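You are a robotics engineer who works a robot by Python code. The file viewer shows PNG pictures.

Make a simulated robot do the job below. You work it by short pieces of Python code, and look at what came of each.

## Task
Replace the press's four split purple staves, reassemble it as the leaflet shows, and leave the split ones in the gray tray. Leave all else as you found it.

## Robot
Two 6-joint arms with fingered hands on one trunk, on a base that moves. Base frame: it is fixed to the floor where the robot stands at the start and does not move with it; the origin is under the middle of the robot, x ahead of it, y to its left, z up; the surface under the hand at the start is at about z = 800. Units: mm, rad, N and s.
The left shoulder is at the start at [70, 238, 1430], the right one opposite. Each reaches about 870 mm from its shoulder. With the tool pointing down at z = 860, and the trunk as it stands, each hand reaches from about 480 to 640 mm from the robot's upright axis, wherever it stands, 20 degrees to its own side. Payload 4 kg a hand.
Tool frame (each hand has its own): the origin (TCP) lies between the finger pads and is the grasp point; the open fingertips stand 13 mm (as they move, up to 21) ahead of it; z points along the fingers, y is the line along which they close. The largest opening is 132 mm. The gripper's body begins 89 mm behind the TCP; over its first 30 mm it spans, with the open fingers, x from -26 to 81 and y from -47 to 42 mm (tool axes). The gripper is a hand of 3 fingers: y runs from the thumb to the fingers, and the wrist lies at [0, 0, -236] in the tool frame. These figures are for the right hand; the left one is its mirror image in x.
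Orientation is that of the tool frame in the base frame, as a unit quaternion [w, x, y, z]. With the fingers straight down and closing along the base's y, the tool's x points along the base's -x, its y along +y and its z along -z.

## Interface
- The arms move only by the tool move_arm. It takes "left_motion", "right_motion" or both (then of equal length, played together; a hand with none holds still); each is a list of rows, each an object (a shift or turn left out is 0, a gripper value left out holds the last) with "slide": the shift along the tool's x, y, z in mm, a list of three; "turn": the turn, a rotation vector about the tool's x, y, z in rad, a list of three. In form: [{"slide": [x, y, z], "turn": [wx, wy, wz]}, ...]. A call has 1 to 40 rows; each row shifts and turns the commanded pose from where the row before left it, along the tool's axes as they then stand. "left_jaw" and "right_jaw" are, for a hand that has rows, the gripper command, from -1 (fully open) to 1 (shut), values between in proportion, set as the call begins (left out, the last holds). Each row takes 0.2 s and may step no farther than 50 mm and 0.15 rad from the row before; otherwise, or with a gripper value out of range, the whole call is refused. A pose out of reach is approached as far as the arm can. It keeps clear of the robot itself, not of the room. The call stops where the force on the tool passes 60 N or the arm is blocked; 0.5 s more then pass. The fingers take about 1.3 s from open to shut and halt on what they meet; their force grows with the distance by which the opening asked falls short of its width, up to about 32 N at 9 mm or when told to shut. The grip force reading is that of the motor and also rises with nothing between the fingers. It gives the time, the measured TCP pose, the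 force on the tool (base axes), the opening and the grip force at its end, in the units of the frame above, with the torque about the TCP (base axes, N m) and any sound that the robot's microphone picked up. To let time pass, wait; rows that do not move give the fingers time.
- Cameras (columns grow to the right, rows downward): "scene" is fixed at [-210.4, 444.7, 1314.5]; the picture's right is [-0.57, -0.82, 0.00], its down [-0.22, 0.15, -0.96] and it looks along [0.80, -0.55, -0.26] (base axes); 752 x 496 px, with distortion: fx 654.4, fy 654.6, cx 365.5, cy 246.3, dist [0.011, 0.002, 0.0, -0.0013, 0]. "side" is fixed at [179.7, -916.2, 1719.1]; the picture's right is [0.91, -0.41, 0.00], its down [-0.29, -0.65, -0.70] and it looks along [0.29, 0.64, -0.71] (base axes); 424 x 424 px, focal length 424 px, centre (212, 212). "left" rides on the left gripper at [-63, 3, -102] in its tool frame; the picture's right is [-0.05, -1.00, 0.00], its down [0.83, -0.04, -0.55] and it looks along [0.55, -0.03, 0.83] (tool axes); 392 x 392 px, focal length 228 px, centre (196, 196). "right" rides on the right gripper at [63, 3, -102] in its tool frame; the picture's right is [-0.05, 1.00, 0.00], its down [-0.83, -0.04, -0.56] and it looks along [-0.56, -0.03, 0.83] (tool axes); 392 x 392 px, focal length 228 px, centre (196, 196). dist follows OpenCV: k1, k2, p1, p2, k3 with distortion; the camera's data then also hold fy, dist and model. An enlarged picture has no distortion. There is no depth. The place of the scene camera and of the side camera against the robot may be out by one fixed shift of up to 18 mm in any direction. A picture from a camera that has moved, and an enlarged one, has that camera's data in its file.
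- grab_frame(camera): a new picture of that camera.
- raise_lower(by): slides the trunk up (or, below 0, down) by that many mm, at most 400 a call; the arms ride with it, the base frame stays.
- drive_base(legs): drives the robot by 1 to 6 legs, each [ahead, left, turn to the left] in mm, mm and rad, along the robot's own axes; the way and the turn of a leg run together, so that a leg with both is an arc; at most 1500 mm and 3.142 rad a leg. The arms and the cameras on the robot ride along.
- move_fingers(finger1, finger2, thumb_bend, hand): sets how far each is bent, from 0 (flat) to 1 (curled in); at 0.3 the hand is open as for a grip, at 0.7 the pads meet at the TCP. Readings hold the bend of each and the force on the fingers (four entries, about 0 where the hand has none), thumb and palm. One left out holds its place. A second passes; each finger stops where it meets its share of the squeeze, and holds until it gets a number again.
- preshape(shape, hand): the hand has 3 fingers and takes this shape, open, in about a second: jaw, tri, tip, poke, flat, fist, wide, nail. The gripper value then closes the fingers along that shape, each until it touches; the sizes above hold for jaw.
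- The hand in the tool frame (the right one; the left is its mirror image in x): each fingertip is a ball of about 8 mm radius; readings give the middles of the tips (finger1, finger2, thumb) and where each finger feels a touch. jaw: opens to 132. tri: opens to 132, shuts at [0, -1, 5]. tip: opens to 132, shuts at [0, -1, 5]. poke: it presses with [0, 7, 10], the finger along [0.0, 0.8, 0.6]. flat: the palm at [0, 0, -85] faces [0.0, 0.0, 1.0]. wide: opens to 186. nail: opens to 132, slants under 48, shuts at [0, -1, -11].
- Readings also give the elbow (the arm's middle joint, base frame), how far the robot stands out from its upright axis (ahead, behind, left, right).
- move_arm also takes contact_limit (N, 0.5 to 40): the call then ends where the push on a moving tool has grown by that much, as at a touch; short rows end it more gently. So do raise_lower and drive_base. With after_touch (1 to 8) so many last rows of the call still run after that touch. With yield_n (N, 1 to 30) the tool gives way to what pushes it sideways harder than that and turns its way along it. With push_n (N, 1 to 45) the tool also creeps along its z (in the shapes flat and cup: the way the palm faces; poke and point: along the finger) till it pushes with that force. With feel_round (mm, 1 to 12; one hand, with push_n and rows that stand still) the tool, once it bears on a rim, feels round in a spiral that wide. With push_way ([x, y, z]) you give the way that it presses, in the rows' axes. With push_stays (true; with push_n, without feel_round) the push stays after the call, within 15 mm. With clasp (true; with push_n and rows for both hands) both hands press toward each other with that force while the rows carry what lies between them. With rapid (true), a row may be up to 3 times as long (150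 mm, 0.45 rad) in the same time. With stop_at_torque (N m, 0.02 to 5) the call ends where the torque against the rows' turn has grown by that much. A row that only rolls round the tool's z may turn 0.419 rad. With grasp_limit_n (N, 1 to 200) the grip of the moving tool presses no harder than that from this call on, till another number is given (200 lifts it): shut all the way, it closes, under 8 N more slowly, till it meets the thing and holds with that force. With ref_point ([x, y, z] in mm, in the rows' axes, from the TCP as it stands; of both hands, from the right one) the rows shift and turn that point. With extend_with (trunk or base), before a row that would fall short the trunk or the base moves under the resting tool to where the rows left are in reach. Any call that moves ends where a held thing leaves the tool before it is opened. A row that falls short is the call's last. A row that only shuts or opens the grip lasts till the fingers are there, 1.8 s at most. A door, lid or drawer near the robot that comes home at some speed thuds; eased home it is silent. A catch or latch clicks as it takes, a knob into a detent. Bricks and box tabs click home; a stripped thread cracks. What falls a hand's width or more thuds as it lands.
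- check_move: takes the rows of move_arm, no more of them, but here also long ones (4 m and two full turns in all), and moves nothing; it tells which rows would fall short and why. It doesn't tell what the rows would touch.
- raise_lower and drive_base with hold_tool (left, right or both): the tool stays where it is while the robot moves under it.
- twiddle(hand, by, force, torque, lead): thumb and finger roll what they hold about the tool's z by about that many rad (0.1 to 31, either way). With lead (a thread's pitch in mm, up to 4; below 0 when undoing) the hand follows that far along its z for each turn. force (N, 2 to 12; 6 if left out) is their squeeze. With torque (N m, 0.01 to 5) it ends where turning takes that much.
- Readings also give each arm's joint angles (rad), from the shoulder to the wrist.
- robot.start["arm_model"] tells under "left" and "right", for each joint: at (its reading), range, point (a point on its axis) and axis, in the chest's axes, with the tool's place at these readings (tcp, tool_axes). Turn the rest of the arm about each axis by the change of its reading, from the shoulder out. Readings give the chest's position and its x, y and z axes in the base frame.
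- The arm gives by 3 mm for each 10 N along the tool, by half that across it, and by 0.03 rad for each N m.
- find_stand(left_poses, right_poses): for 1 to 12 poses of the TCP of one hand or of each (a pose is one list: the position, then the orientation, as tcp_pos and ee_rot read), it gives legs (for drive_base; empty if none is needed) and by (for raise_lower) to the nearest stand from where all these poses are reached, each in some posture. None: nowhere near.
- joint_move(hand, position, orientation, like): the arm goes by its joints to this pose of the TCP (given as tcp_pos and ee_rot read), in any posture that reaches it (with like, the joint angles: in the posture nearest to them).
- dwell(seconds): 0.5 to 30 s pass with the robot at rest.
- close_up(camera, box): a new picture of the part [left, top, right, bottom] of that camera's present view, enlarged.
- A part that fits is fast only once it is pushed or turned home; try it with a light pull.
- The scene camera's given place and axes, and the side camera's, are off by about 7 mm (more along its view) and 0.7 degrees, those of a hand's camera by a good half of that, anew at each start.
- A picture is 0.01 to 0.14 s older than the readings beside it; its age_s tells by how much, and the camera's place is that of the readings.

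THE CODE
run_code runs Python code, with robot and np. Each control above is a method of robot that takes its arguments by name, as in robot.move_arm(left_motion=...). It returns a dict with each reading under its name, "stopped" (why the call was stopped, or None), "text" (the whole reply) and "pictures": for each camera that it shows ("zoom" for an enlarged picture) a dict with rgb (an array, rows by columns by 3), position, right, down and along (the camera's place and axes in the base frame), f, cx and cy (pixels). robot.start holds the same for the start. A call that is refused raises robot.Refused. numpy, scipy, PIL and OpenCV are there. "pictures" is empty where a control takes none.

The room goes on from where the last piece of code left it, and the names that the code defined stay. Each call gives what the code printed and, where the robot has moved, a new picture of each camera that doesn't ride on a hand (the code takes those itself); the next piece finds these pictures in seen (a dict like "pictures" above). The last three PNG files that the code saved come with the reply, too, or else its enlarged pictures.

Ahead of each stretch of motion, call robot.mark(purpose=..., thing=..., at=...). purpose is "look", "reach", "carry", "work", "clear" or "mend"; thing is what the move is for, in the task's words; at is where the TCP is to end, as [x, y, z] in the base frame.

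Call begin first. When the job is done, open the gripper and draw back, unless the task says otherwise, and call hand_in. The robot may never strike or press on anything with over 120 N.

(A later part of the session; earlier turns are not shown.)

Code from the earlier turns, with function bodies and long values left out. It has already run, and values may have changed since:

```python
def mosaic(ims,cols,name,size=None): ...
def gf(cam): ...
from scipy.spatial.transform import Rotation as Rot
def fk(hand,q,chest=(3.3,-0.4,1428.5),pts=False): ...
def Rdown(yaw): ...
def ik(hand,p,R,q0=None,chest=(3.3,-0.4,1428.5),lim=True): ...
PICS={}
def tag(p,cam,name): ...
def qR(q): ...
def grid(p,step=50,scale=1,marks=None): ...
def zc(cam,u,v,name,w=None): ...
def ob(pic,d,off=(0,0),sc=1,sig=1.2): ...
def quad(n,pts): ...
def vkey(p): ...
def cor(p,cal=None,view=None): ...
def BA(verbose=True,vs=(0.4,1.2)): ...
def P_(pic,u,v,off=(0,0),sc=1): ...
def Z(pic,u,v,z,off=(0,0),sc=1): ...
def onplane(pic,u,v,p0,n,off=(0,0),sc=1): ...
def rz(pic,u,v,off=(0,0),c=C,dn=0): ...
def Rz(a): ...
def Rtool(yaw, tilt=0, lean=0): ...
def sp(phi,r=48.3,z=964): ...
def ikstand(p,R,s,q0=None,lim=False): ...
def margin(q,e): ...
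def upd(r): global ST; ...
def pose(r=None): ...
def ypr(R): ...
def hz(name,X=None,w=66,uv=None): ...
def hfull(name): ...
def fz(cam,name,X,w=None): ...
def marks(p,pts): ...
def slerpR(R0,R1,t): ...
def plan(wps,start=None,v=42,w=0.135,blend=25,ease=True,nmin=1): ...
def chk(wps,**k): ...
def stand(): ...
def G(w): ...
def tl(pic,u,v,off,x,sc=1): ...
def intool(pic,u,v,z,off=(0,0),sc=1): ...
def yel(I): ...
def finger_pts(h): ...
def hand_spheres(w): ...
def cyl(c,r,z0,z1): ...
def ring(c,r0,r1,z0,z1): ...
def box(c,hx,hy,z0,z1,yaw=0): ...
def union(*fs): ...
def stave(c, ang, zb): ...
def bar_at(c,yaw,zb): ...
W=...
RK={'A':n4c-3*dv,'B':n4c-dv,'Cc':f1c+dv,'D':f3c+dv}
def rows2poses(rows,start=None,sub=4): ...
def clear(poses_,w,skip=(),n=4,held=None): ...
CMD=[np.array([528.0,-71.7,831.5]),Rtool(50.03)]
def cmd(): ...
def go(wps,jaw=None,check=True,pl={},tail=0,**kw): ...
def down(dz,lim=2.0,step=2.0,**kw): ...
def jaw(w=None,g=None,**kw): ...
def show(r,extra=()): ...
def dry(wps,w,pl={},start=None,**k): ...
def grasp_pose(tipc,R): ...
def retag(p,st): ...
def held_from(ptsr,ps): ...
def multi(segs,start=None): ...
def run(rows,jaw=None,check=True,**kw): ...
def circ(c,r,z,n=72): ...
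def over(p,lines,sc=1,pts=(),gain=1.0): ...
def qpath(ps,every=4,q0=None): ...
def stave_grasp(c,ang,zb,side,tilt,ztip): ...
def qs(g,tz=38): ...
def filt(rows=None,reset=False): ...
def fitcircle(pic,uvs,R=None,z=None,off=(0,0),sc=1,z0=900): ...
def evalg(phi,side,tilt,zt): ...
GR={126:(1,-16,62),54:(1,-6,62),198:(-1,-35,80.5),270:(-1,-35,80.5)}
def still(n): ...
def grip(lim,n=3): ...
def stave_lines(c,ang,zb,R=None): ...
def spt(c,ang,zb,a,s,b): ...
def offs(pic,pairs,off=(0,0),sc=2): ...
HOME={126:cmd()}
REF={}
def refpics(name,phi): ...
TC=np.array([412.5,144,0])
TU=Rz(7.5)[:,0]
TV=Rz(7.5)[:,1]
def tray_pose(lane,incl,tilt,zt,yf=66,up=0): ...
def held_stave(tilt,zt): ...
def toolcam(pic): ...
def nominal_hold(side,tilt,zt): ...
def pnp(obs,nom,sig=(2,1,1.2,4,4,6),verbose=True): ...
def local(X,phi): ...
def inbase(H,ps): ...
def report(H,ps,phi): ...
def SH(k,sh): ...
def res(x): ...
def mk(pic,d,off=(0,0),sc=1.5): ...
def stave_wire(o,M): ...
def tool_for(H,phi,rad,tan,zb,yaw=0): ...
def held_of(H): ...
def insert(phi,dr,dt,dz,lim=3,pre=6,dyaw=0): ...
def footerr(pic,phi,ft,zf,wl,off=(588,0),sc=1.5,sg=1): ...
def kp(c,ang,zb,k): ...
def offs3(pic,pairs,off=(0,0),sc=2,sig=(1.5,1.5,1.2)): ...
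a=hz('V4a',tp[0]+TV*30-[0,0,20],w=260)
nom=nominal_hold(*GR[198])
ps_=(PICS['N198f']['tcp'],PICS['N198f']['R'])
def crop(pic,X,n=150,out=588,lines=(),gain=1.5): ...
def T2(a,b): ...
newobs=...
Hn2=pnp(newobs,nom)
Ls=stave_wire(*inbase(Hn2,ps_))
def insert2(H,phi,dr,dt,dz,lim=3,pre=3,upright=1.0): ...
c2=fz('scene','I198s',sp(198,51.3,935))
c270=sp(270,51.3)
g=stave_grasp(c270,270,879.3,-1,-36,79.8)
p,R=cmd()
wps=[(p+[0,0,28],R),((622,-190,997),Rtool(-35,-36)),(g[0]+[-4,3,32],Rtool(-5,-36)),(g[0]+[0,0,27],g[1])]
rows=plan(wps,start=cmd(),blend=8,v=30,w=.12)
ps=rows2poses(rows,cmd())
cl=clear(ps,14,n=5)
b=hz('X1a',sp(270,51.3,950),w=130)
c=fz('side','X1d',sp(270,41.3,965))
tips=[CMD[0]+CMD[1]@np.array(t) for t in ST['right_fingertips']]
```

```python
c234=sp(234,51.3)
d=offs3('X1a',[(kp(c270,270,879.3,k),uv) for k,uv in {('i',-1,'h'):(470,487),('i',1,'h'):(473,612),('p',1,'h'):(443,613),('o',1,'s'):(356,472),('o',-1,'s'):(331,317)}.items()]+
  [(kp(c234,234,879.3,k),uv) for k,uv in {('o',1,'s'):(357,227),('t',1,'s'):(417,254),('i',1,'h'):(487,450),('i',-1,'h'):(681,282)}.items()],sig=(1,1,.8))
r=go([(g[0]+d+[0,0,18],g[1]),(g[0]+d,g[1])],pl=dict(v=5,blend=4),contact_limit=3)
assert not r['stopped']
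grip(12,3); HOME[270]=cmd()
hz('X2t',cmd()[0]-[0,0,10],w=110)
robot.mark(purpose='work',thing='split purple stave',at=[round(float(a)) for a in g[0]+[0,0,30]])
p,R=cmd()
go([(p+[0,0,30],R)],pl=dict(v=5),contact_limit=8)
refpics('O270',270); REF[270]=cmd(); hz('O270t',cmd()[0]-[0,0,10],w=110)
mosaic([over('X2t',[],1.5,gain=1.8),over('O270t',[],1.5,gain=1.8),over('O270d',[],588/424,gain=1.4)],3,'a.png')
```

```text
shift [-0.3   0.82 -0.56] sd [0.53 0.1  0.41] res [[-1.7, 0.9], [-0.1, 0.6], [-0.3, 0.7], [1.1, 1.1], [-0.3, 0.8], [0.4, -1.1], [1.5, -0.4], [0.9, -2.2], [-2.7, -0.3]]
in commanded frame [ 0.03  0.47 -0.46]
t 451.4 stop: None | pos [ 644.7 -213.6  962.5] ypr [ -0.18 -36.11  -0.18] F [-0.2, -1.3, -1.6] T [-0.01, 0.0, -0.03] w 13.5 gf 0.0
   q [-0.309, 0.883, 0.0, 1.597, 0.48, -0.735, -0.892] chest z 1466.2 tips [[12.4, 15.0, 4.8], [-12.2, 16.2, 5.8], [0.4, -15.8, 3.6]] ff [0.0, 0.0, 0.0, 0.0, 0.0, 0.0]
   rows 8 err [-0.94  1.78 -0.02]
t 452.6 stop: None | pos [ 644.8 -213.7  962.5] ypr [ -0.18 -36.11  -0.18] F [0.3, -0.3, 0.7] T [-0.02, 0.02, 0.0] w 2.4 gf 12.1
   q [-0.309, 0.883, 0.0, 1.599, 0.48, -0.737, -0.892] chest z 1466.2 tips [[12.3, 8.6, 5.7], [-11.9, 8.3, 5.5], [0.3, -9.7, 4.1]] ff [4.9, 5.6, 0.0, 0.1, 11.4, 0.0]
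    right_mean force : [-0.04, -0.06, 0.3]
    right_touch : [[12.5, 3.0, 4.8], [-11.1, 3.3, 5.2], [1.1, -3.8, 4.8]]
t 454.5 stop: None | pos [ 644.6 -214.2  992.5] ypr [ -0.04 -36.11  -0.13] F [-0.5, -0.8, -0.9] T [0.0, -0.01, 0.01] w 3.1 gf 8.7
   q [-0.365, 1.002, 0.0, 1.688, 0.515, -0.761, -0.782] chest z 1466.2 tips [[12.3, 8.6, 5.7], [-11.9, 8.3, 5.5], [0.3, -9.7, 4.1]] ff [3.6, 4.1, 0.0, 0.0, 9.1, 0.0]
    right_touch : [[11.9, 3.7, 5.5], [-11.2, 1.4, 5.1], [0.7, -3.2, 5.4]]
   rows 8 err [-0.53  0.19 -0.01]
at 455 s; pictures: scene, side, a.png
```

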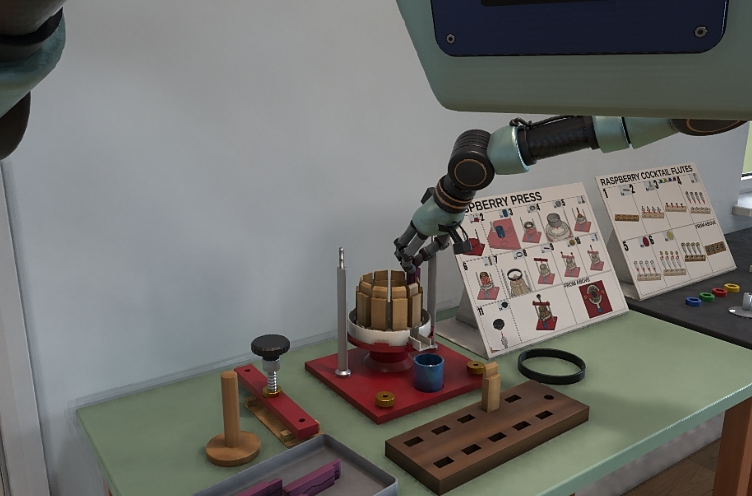

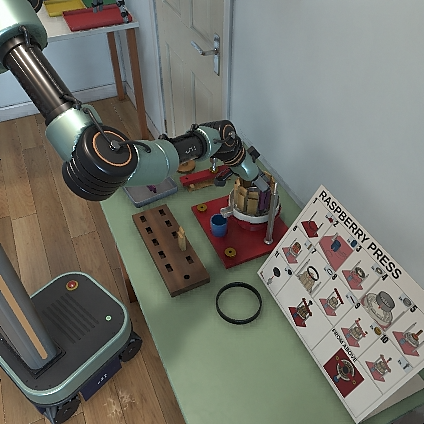

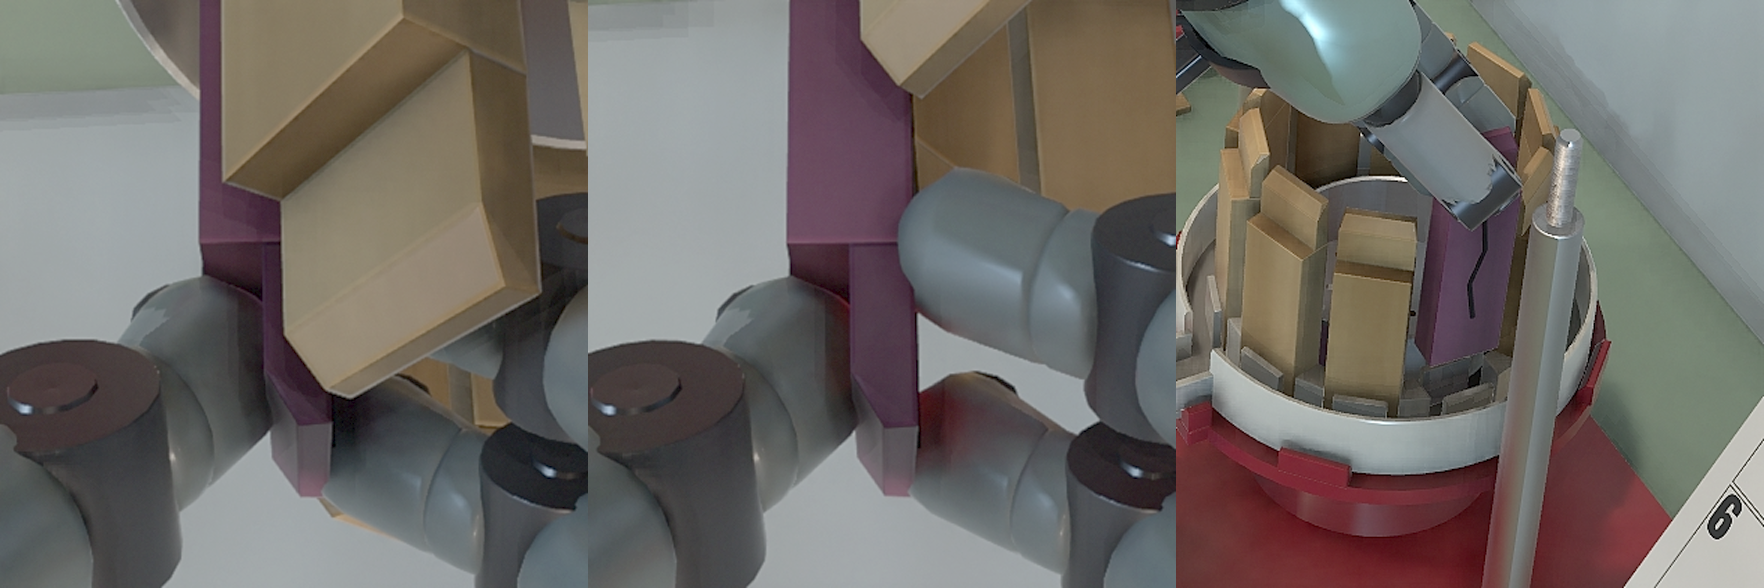

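```python
del W['s270']
hs=held_stave(-36,79.8)+[0,-3,0,0]; p,R=cmd()
tp=tray_pose(-33,76,-36,79.8,yf=-2,up=3)
rows=multi([([(p+[0,2,16],R),((646,-188,1035),Rtool(-8,-36)),((643,-172,1066),Rtool(-22,-36)),((560,-135,1062),Rtool(-52,-28)),((460,-55,1000),Rtool(-75,-2)),((398,40,915),Rtool(-82,30)),(tp[0]+[0,0,25],tp[1]),tp],dict(blend=10,v=36,w=.13))])
ps=rows2poses(rows,cmd()); cl=clear(ps[:-3],3,held=hs,n=7); print(len(rows),cl,clear([(tp[0]-[0,0,5],tp[1])],18,n=4,held=hs))
print(qpath(ps)[:,[2,4,8]].T); print(robot.check_move(right_motion=rows)['text'])
```

```text
21 [(3.2, 'old2', 'held', 81), (3.2, 'sieve', 'held', 0), (4.1, 's234', 'held', 4), (5.1, 's306', 'held', 4), (7.0, 'tray', 'f2tip', 81), (8.9, 's162', 'held', 26), (9.2, 'postR', 'th', 0)] [(-4.8, 'tray', 'held', 0), (1.9, 'table', 'held', 0), (3.2, 'old2', 'held', 0), (3.6, 'old3', 'f2tip', 0)]
[[ 992.51 1009.23 1030.39 1047.88 1063.4  1065.2  1064.28 1063.35 1062.43 1054.8  1041.93 1029.06 1016.2  1003.32  985.91  967.27  948.64  930.01  908.12
   876.57  853.02  840.88]
 [   0.99    1.04    1.      0.93    0.85    0.77    0.7     0.62    0.56    0.51    0.5     0.49    0.48    0.48    0.48    0.47    0.46    0.43    0.38
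     0.34    0.31    0.3 ]
 [  -0.76   -0.8    -0.98   -1.16   -1.33   -1.47   -1.6    -1.72   -1.82   -1.89   -1.91   -1.91   -1.9    -1.86   -1.75   -1.63   -1.5    -1.38   -1.27
    -1.17   -1.13   -1.12]]
every row is in reach
right fingertips at the last pose, as now bent (base frame): [[397.0, 73.0, 844.0], [398.0, 54.0, 828.0], [379.0, 61.0, 837.0]]
at 455 s; pictures: scene, side
```

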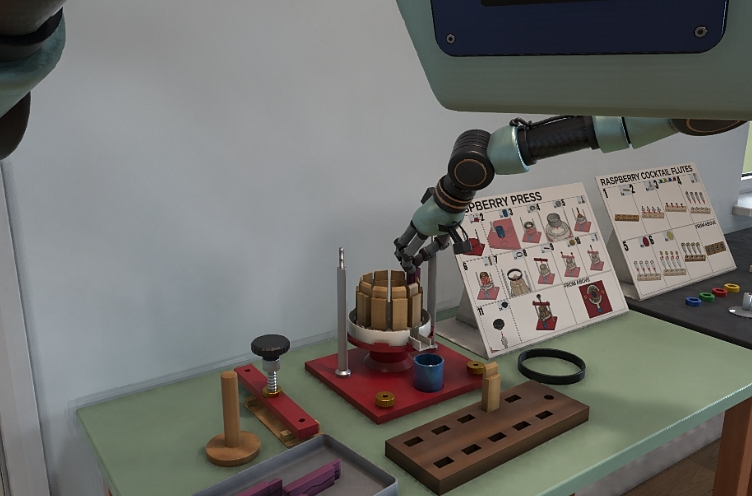

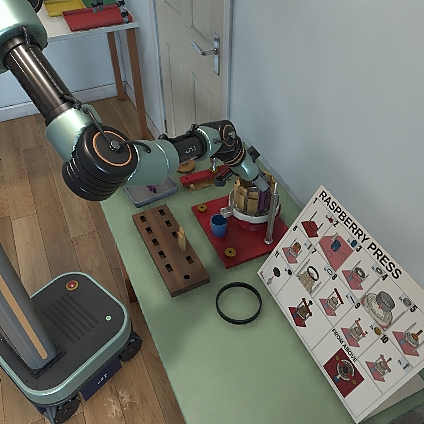

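```python
tp=tray_pose(-37,76,-36,79.8,yf=2,up=3)
rows=multi([([(p+[0,0,40],R),(p+[0,3,73],R)],dict(v=24,blend=5)),([((625,-172,1068),Rtool(-24,-36)),((560,-135,1063),Rtool(-52,-28)),((460,-55,1000),Rtool(-75,-2)),((394,42,915),Rtool(-82,30)),(tp[0]+[0,0,25],tp[1]),tp],dict(blend=12,v=38,w=.13))])
ps=rows2poses(rows,cmd()); cl=clear(ps[:-3],3,held=hs,n=7); print(len(rows),cl); q_=qpath(ps); print(q_[:,4].max(),q_[:,8].min(),q_[:,10].max()); assert cl[0][0]>3 and q_[:,4].max()<1.45
robot.mark(purpose='carry',thing='split purple stave',at=[round(float(a)) for a in tp[0]])
run(rows,grasp_limit_n=200)
down(8,lim=1.5,step=1.5)
a=hz('X4a',tp[0]+TV*30-[0,0,20],w=260); hz('X4t',cmd()[0]+cmd()[1]@Rtool(0,-36).T@np.array([0,0,-10.]),w=110)
mosaic([over(a,[],1.5),over('X4t',[],1.5,gain=1.4)],2,'a.png')
```

```text
25 [(3.2, 'sieve', 'held', 0), (4.9, 's234', 'held', 13), (5.9, 's306', 'held', 13), (7.2, 'old2', 'held', 96), (8.7, 'tray', 'f2tip', 97), (9.2, 'postR', 'th', 0), (10.8, 's162', 'held', 43)]
1.570711322479974 -1.9166369702352712 1.8561105322055453
Traceback (most recent call last):
  File "code91", line 3, in <module>
    ps=rows2poses(rows,cmd()); cl=clear(ps[:-3],3,held=hs,n=7); print(len(rows),cl); q_=qpath(ps); print(q_[:,4].max(),q_[:,8].min(),q_[:,10].max()); assert cl[0][0]>3 and q_[:,4].max()<1.45
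                                                                                                                                                             ^^^^^^^^^^^^^^^^^^^^^^^^^^^^^^^^^
AssertionError
at 455 s; pictures: none, as the robot has not moved
```

```python
rows=multi([([(p+[0,1,17],R),((p[0],-186,1033),Rtool(-2,-36))],dict(v=16,blend=6)),([((643,-172,1066),Rtool(-20,-36)),((560,-135,1063),Rtool(-52,-28)),((460,-55,1000),Rtool(-75,-2)),((394,42,915),Rtool(-82,30)),(tp[0]+[0,0,25],tp[1]),tp],dict(blend=10,v=38,w=.13))])
ps=rows2poses(rows,cmd()); cl=clear(ps[:-3],3,held=hs,n=7); print(len(rows),cl); q_=qpath(ps); print(q_[:,4].max(),q_[:,8].min(),q_[:,10].max()); assert cl[0][0]>3 and q_[:,4].max()<1.45
robot.mark(purpose='carry',thing='split purple stave',at=[round(float(a)) for a in tp[0]])
run(rows,grasp_limit_n=200)
down(8,lim=1.5,step=1.5)
a=hz('X4a',tp[0]+TV*30-[0,0,20],w=260); hz('X4t',cmd()[0]+cmd()[1]@Rtool(0,-36).T@np.array([0,0,-10.]),w=110)
mosaic([over(a,[],1.5),over('X4t',[],1.5,gain=1.4)],2,'a.png')
```

```text
25 [(3.2, 'sieve', 'held', 0), (4.0, 's234', 'held', 8), (5.1, 's306', 'held', 8), (7.2, 'old2', 'held', 96), (8.7, 'tray', 'f2tip', 97), (9.2, 'postR', 'th', 0), (9.6, 's162', 'held', 42)]
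1.0621987755950637 -1.9161630649601278 1.9531869050850285e-12
t 460.5 stop: None | pos [385.4  62.7 841.5] ypr [-82.33  39.94  -0.2 ] F [-0.2, -0.3, -0.8] T [-0.05, 0.0, 0.02] w 2.7 gf 22.5
   q [-0.284, 0.284, 0.0, 1.485, 1.049, -1.112, -0.04] chest z 1466.2 tips [[11.4, 7.4, 3.9], [-11.9, 8.3, 5.5], [0.2, -9.3, 2.8]] ff [11.1, 11.1, 0.1, 0.0, 24.7, 0.0]
    right_touch : [[12.1, 2.6, 4.5], [-10.8, 1.6, 4.2], [0.0, -4.0, 3.9]]
   rows 25 err [-0.27 -1.57  0.62]
t 462.3 stop: stopped in row 6 (right hand): the force on the tool changed by as much as was asked; the commanded pose now lies on the row's line, as far along as the tool got | pos [385.6  61.9 834.1] ypr [-82.37  40.02  -0.1 ] F [-0.2, -0.5, 1.9] T [0.12, -0.01, 0.01] w 2.7 gf 22.6
   q [-0.272, 0.281, 0.0, 1.45, 1.059, -1.103, -0.066] chest z 1466.2 tips [[12.2, 7.7, 3.6], [-11.9, 8.3, 5.5], [0.2, -9.3, 2.8]] ff [11.9, 10.1, 0.0, 0.0, 24.3, 0.0]
    right_touch : [[11.6, 2.9, 4.8], [-11.0, 3.4, 5.3], [0.3, -3.9, 3.8]]
at 462 s; pictures: scene, side, a.png
```

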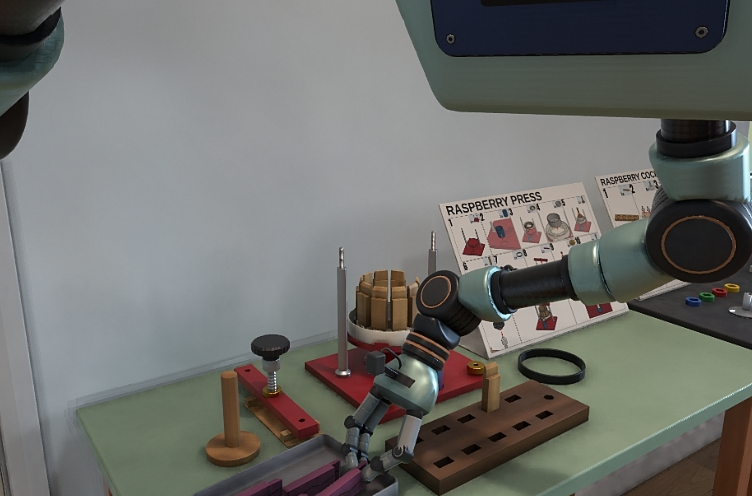

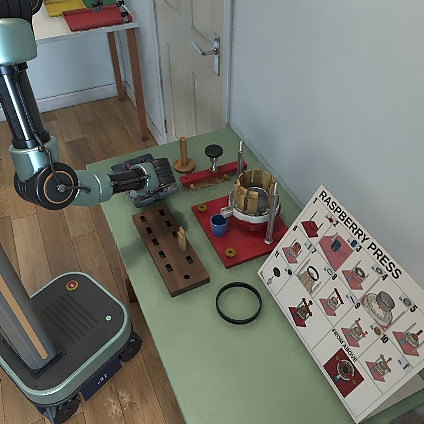

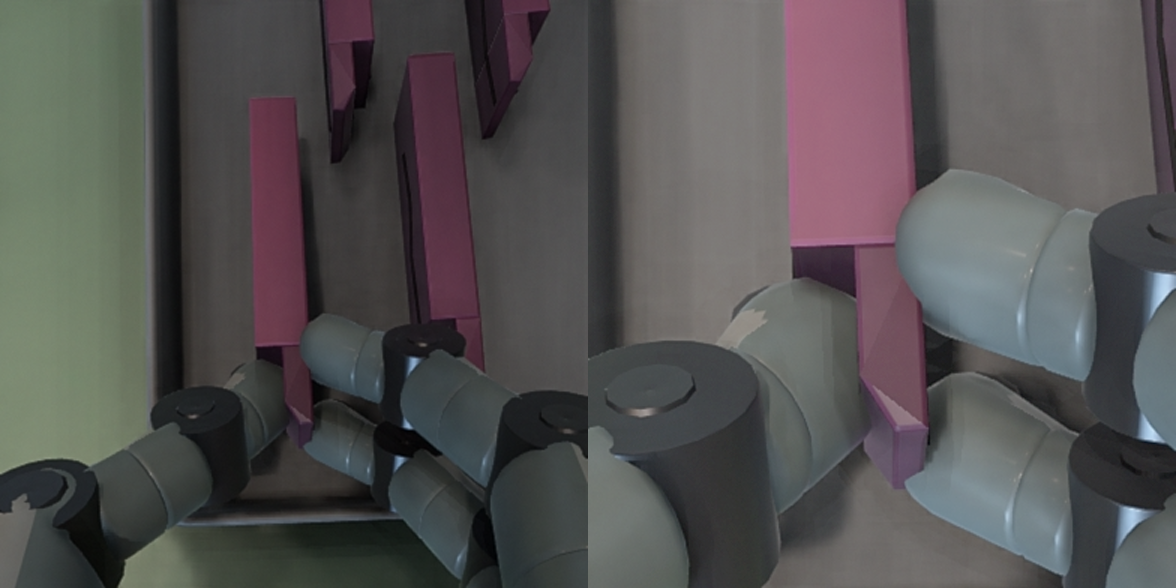

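```python
robot.mark(purpose='clear',thing='split purple stave',at=[386,62,834])
jaw(16)
W['old4']=box(TC-TU*37+TV*-43,8,46,803,828,7.5)
GR[270]=(-1,-36,79.8)
gA=stave_grasp(RK['D'],182.3,805,*GR[270]); p,R=cmd()
wps=[(p+[0,-3,34],R),((398,-40,920),Rtool(-85,10)),((418,-160,935),Rtool(-87.7,-29)),(gA[0]+[0,0,28],gA[1])]
rows=plan(wps,start=cmd(),blend=14,w=.14); ps=rows2poses(rows,cmd()); cl=clear(ps[3:],20,n=4); print(len(rows),cl); assert cl[0][0]>3
robot.mark(purpose='reach',thing='new stave',at=[round(float(a)) for a in gA[0]])
run(rows,jaw=G(20))
b=hz('X6a',np.r_[RK['D'][:2],868],w=140); c=fz('side','X6d',TC+[0,0,810],w=80)
mosaic([over(b,stave_lines(RK['D'],182.3,805),2,gain=1.3),over(c,[],1.3)],2,'a.png')
```

```text
t 463.7 stop: None | pos [385.6  61.9 833.8] ypr [-82.5   39.87  -0.22] F [1.4, 0.2, -0.4] T [-0.03, -0.02, 0.02] w 15.9 gf 0.1
   q [-0.272, 0.279, 0.0, 1.452, 1.054, -1.103, -0.063] chest z 1466.2 tips [[11.9, 15.3, 5.0], [-11.9, 16.9, 5.7], [-0.5, -17.4, 3.8]] ff [0.0, 0.0, 0.0, 0.1, 0.1, 0.0]
    right_mean force : [-0.13, -0.03, 0.27]
12 [(5.7, 'old4', 'f2tip', 0), (6.7, 'tray', 'f2tip', 0), (10.0, 'newD', 'f1tip', 45), (10.8, 'old3', 'f2tip', 0)]
t 466.5 stop: None | pos [ 420.3 -182.6  918. ] ypr [-87.52 -35.99   0.55] F [0.1, -0.6, -0.4] T [0.02, -0.03, -0.02] w 20.5 gf 0.1
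   q [-0.283, 0.258, 0.0, 1.791, -0.319, -1.773, 0.41] chest z 1466.2 tips [[12.1, 18.0, 5.2], [-11.5, 17.8, 4.8], [-0.1, -19.8, 4.9]] ff [0.0, 0.0, 0.1, 0.1, 0.0, 0.1]
   rows 12 err [-0.2   0.8   1.31]
at 467 s; pictures: scene, side, a.png
```

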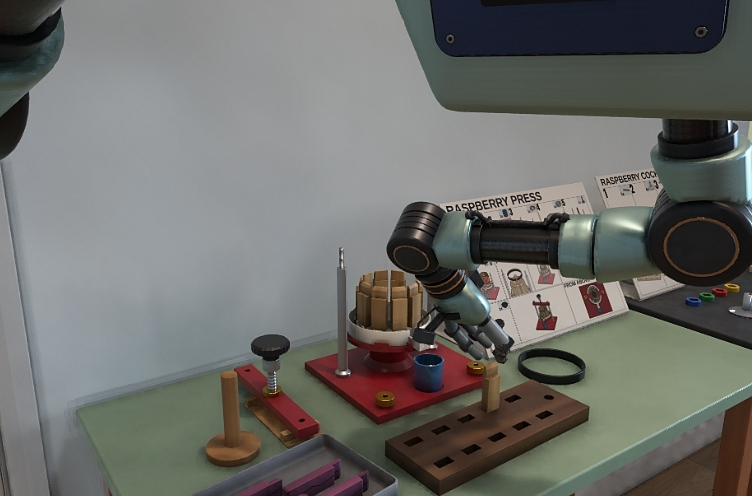

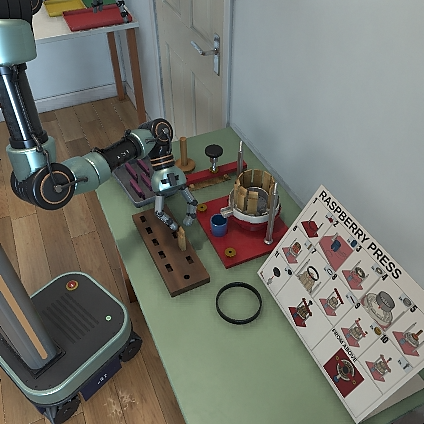

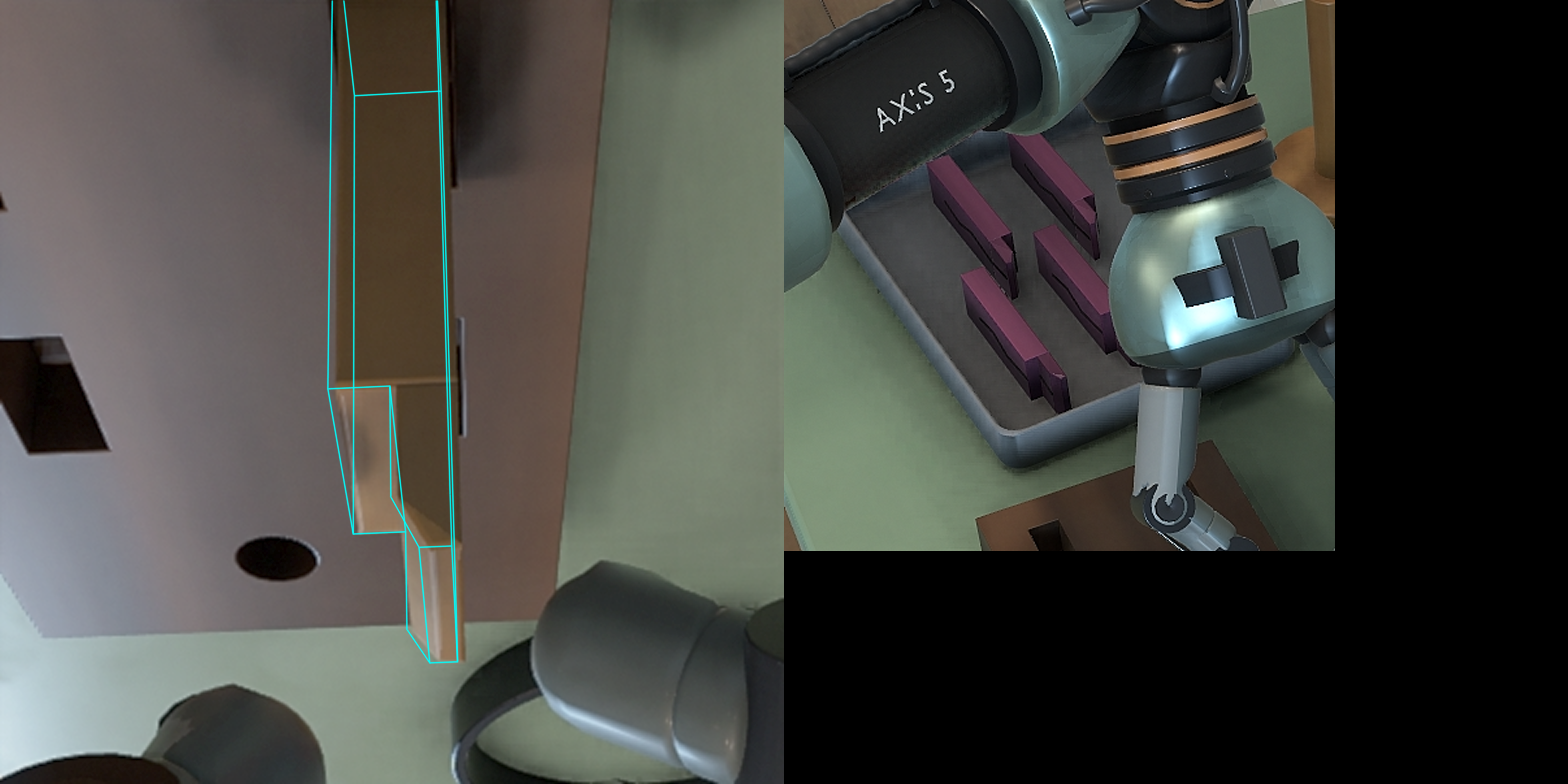

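```python
d=offs3('X6a',[(kp(RK['D'],182.3,805,k),uv) for k,uv in {('i',-1,'h'):(461,543),('p',-1,'h'):(427,545),('i',1,'h'):(465,661),('p',1,'h'):(438,662),('o',1,'s'):(359,533),('o',-1,'s'):(335,385),('t',-1,'s'):(397,383)}.items()],sig=(1,1,.7))
go([(gA[0]+d+[0,0,16],gA[1]),(gA[0]+d,gA[1])],pl=dict(v=10,blend=4))
grip(200,3)
robot.mark(purpose='carry',thing='new stave',at=[round(float(a)) for a in gA[0]+[0,0,32]])
p,R=cmd()
go([(p+[0,0,32],R)],pl=dict(v=9))
del W['newD']
hz('X7t',cmd()[0]-[0,0,10],w=110); hz('X7a',cmd()[0]+[0,12,-75],w=80)
mosaic([over('X7t',[],1.5,gain=1.6),over('X7a',[],1.5,gain=1.5)],2,'a.png')
```

```text
shift [0.83 0.51 0.14] sd [0.1  0.61 0.42] res [[-0.4, 0.3], [0.1, -0.0], [-0.1, -0.3], [-0.6, -0.2], [0.2, -0.6], [0.2, 0.5], [0.3, 0.1]]
in commanded frame [0.63 0.21 0.47]
t 467.9 stop: None | pos [ 421.2 -183.8  889.7] ypr [-87.7  -36.36  -0.01] F [-0.4, -0.2, 0.4] T [0.0, 0.01, 0.03] w 20.5 gf 0.1
   q [-0.262, 0.23, 0.0, 1.682, -0.351, -1.684, 0.433] chest z 1466.2 tips [[12.1, 18.0, 5.2], [-11.5, 17.8, 4.8], [-0.1, -19.8, 4.9]] ff [0.1, 0.1, 0.0, 0.1, 0.0, 0.0]
   rows 5 err [ 0.07 -0.61  0.54]
t 469.6 stop: None | pos [ 421.2 -183.8  889.7] ypr [-87.7  -36.36  -0.01] F [-0.1, 0.2, 0.9] T [0.0, -0.02, 0.01] w 2.0 gf 32.1
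   q [-0.264, 0.23, 0.0, 1.682, -0.351, -1.684, 0.433] chest z 1466.2 tips [[11.7, 7.9, 4.8], [-11.5, 7.6, 5.2], [0.3, -8.0, 2.9]] ff [16.0, 14.7, 0.1, 0.0, 31.9, 0.1]
    right_mean force : [0.13, -0.09, 0.18]
    right_touch : [[11.9, 3.0, 5.2], [-11.6, 3.1, 4.9], [-0.6, -3.2, 3.8]]
t 471.1 stop: None | pos [ 421.4 -184.   921.2] ypr [-87.58 -36.1    0.11] F [0.4, 0.2, -0.5] T [-0.03, -0.03, -0.03] w 2.0 gf 32.3
   q [-0.284, 0.264, 0.0, 1.801, -0.321, -1.778, 0.41] chest z 1466.2 tips [[11.7, 7.9, 4.8], [-11.5, 7.6, 5.2], [0.3, -8.0, 2.9]] ff [16.0, 14.7, 0.1, 0.0, 32.4, 0.0]
    right_touch : [[11.7, 2.8, 4.7], [-12.3, 3.1, 4.0], [-0.8, -3.4, 3.8]]
   rows 6 err [ 0.22 -0.41 -0.31]
at 471 s; pictures: scene, side, a.png
```

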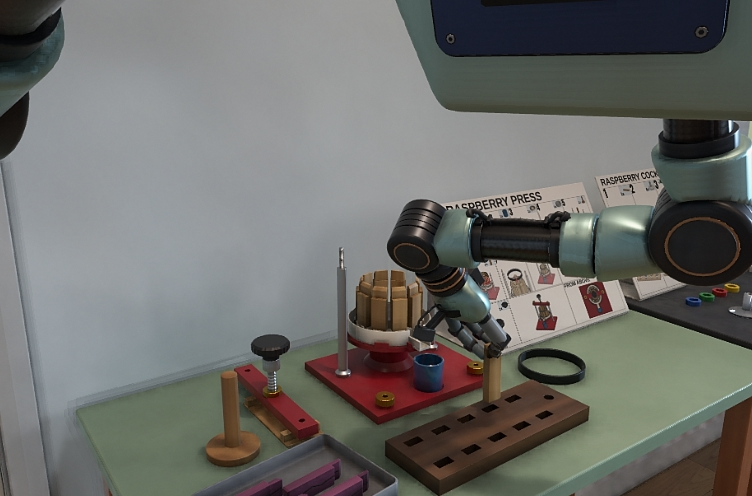

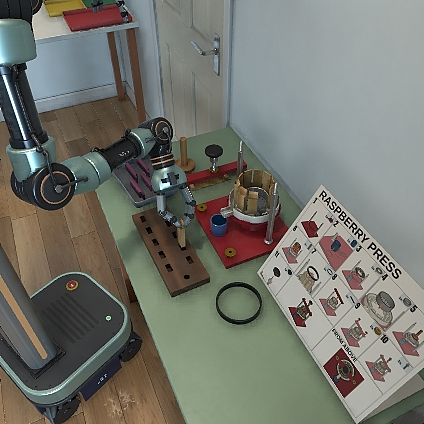

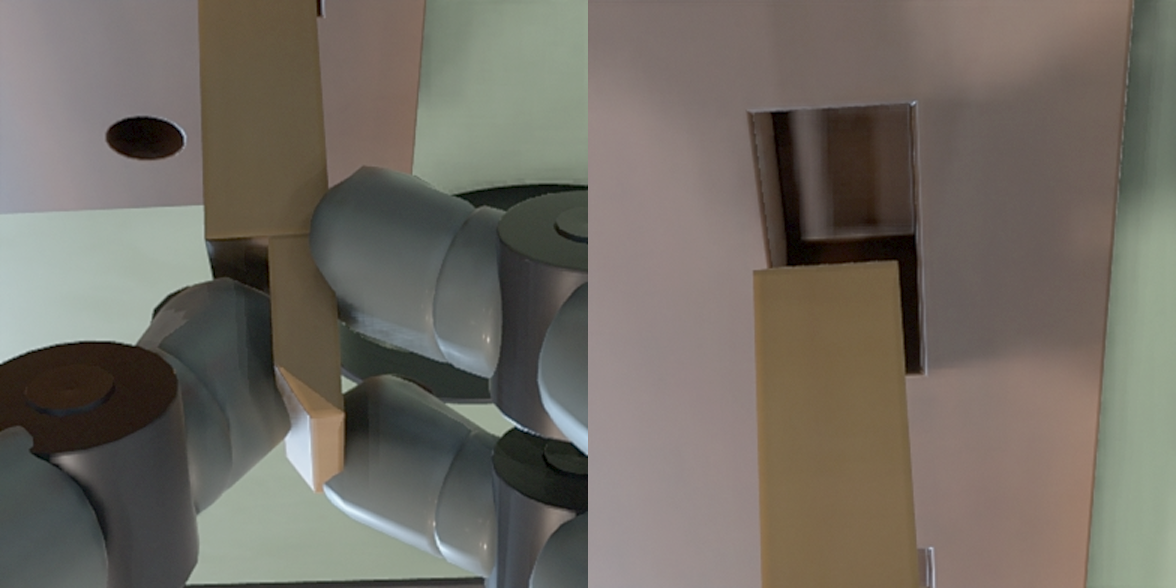

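```python
nom=nominal_hold(*GR[270])
newobs=mk('X7t',{('o',-1,'s'):(205,239),('t',-1,'s'):(269,237),('t',-1,'c'):(276,365),('i',-1,'h'):(344,413),('p',-1,'h'):(310,415),('p',1,'h'):(314,491)})+mk('X7a',{('o',-1,'f'):(753,270),('i',-1,'f'):(898,261)},(588,0))
Hnew=pnp(newobs,nom)
hv=tool_for(Hnew,270,50.9,-.3,908.5); print(hv[0],ypr(hv[1]))
p,R=cmd()
rows=multi([([(p+[10,0,50],R),((500,-165,1030),Rtool(-72,-33)),((570,-155,1066),Rtool(-48,-35)),((630,-170,1068),Rtool(-16,-36)),(hv[0]+[0,32,58],slerpR(hv[1],Rtool(-10,-36),.3)),(hv[0]+[0,22,34],hv[1])],dict(blend=12,v=36,w=.13)),([(hv[0]+[0,1,17],hv[1]),hv],dict(blend=5,v=10))])
ps=rows2poses(rows,cmd()); cl=clear(ps,3,held=held_of(Hnew),n=7); print(len(rows),cl); q_=qpath(ps); print(q_[:,4].max(),q_[:,8].min(),q_[:,10].max()); assert cl[0][0]>3 and q_[:,4].max()<1.45
robot.mark(purpose='carry',thing='new stave',at=[round(float(a)) for a in hv[0]-[0,0,28]])
run(rows)
refpics('N270',270); hz('N270t',cmd()[0]-[0,0,10],w=110)
ps_=(PICS['N270f']['tcp'],PICS['N270f']['R']); report(Hnew,ps_,270)
mosaic([over('N270t',[],1.5,gain=1.6),over('N270f',[],1.5,gain=1.6),crop('N270d',sp(270,53,903),n=98),crop('N270s',sp(270,46,915),n=196)],2,'a.png')
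```

```text
dev(a,s,b,rx,ry,rz) [ 0.07 -0.16  0.25 -0.24 -1.6  -0.71] sd [0.07 0.34 0.22 0.21 0.09 0.33] res [[0.5, 0.6], [1.2, -0.8], [0.7, -1.9], [-0.9, 0.5], [-1.1, 0.6], [-0.0, 0.3], [0.7, 0.1], [-1.2, -0.2]]
[ 645.34 -216.08  992.  ] [ -0.45 -36.23  -1.98]
22 [(4.2, 's234', 'held', 75), (4.4, 'sieve', 'held', 88), (4.8, 's306', 'held', 75), (6.8, 'postR', 'th', 88), (13.4, 's198', 'held', 39), (13.6, 's162', 'held', 40), (14.6, 'rack', 'held', 0)]
1.1116887592391187 -1.9467762787408205 5.195896930508982e-12
t 475.1 stop: stopped in row 18 (right hand): the held thing left the tool; the commanded pose is now the measured one | pos [ 644.6 -195.5 1026.2] ypr [ -0.54 -36.72  -1.99] F [0.3, 0.2, 0.2] T [-0.01, 0.02, 0.01] w 0.0 gf 32.0
   q [-0.405, 1.112, 0.0, 1.791, 0.545, -0.777, -0.663] chest z 1465.9 tips [[11.6, 0.3, 1.8], [-12.4, 0.4, 2.1], [0.1, 1.2, -1.2]] ff [0.0, 0.0, 0.0, 0.0, 0.1, 0.0]
    heard : thud, thud
   rows 22 err [-0.75 20.58 34.2 ]
foot (radial,tang,z) [ 30.02  -0.11 942.36] axes dev deg (about radial,tang,z) [ 0.45  0.03 -0.06]
at 475 s; pictures: scene, side, a.png
```

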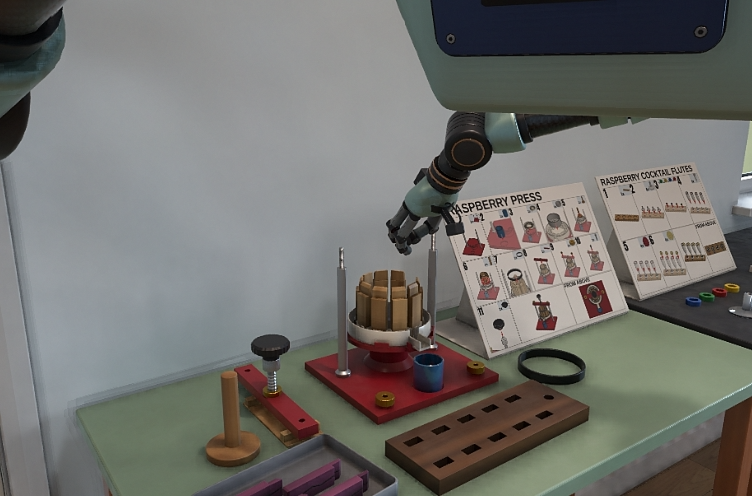

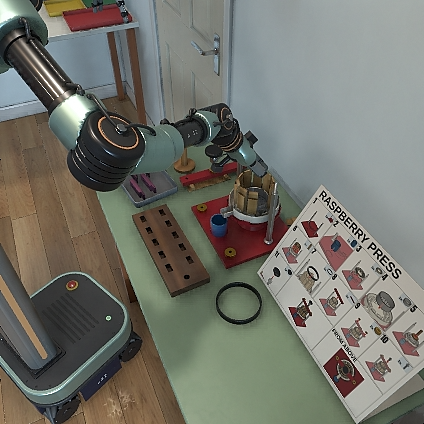

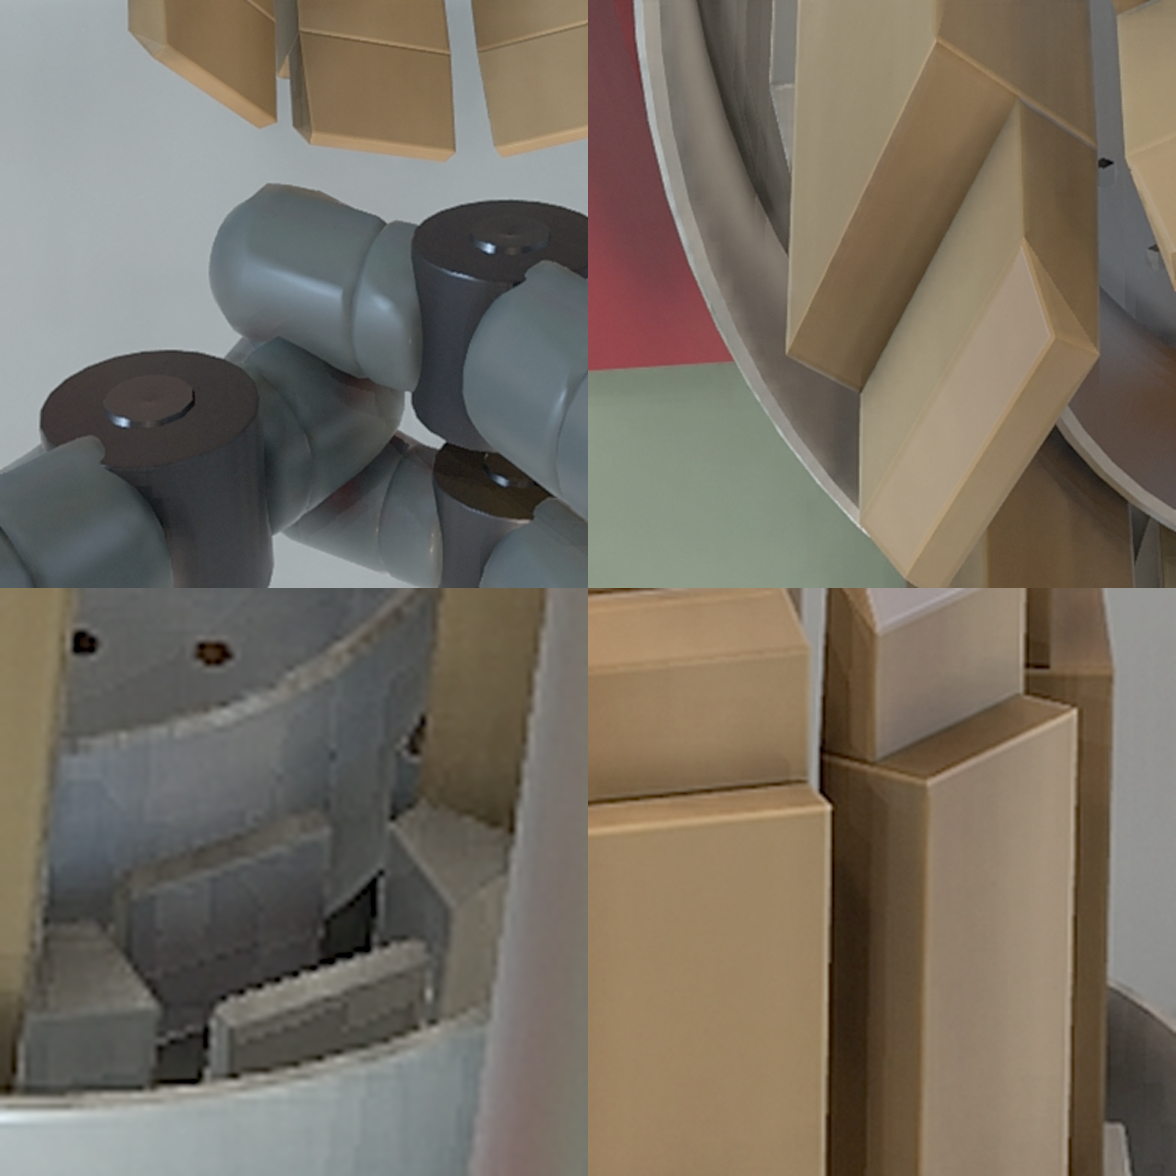

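```python
import inspect
from PIL import Image
ps={}
for c in ['scene','side','right','left']:
    r=robot.grab_frame(camera=c)
    ps[c]=r['pictures'][c]
W_=Image.new('RGB',(1504+10,992+848+10))
W_.paste(Image.fromarray(ps['scene']['rgb']).resize((1504,992),Image.LANCZOS),(0,0))
W_.paste(Image.fromarray(ps['side']['rgb']).resize((848,848),Image.LANCZOS),(0,1000))
W_.paste(Image.fromarray(ps['right']['rgb']).resize((660,660),Image.LANCZOS),(850,1000))
W_.save('a.png')
```

```text
at 475 s; pictures: a.png
```

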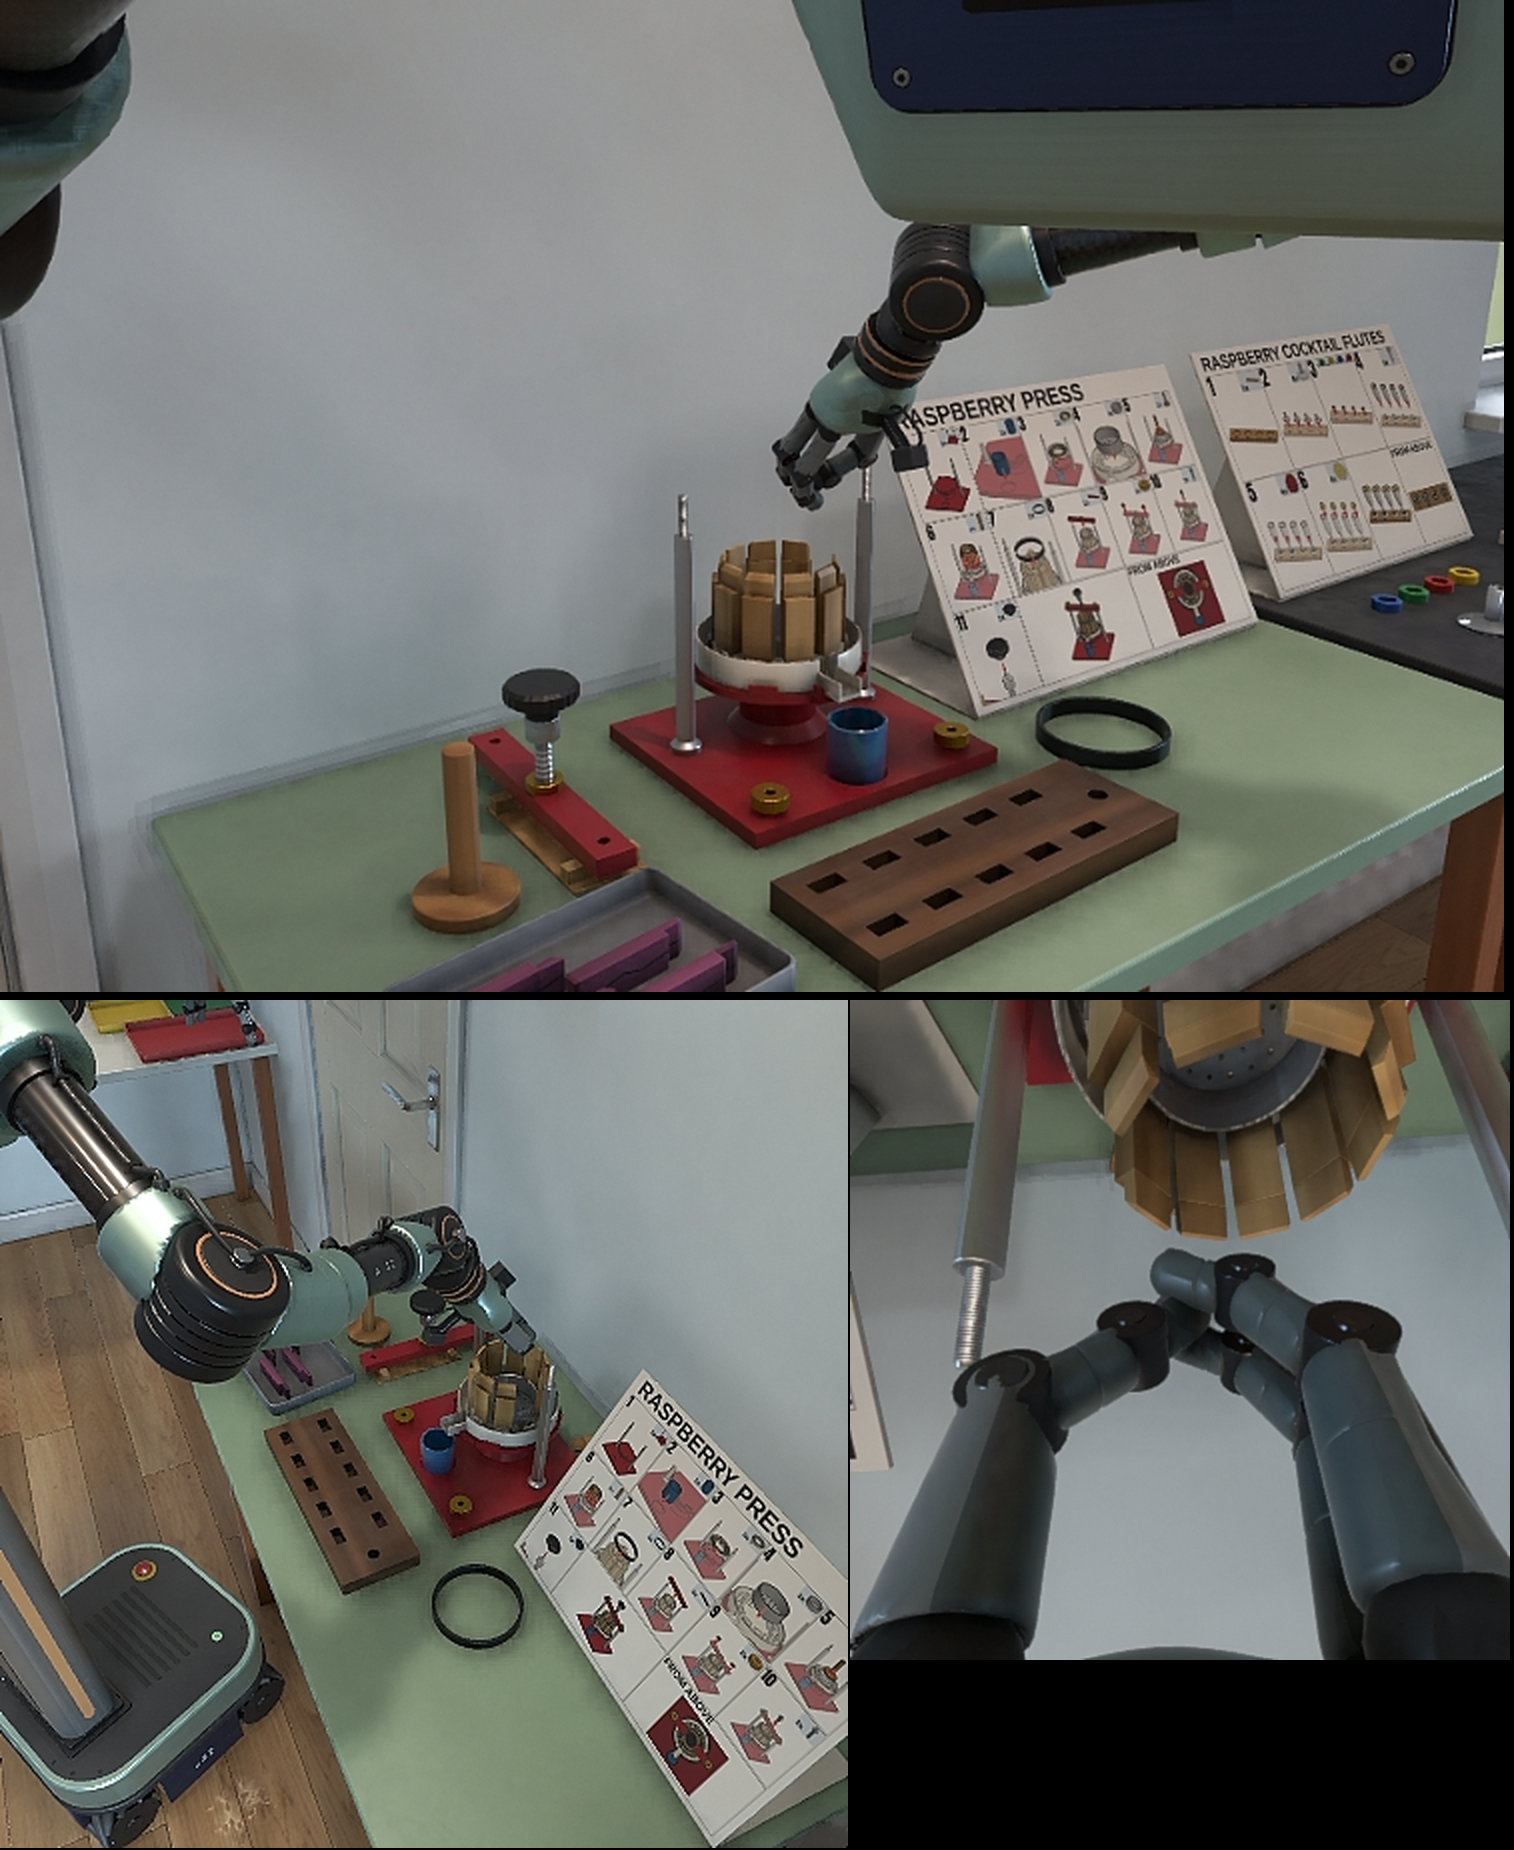

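```python
a=zc('side',288,220,'Ls',70)
b=zc('scene',415,335,'Lsc',125)
print(a['rgb'].shape,b['rgb'].shape)
mosaic([over('Ls',[],2,gain=1.4),over('Lsc',[],1.3,gain=1.4)],2,'a.png')
```

```text
(424, 424, 3) (497, 752, 3)
at 475 s; pictures: a.png
```

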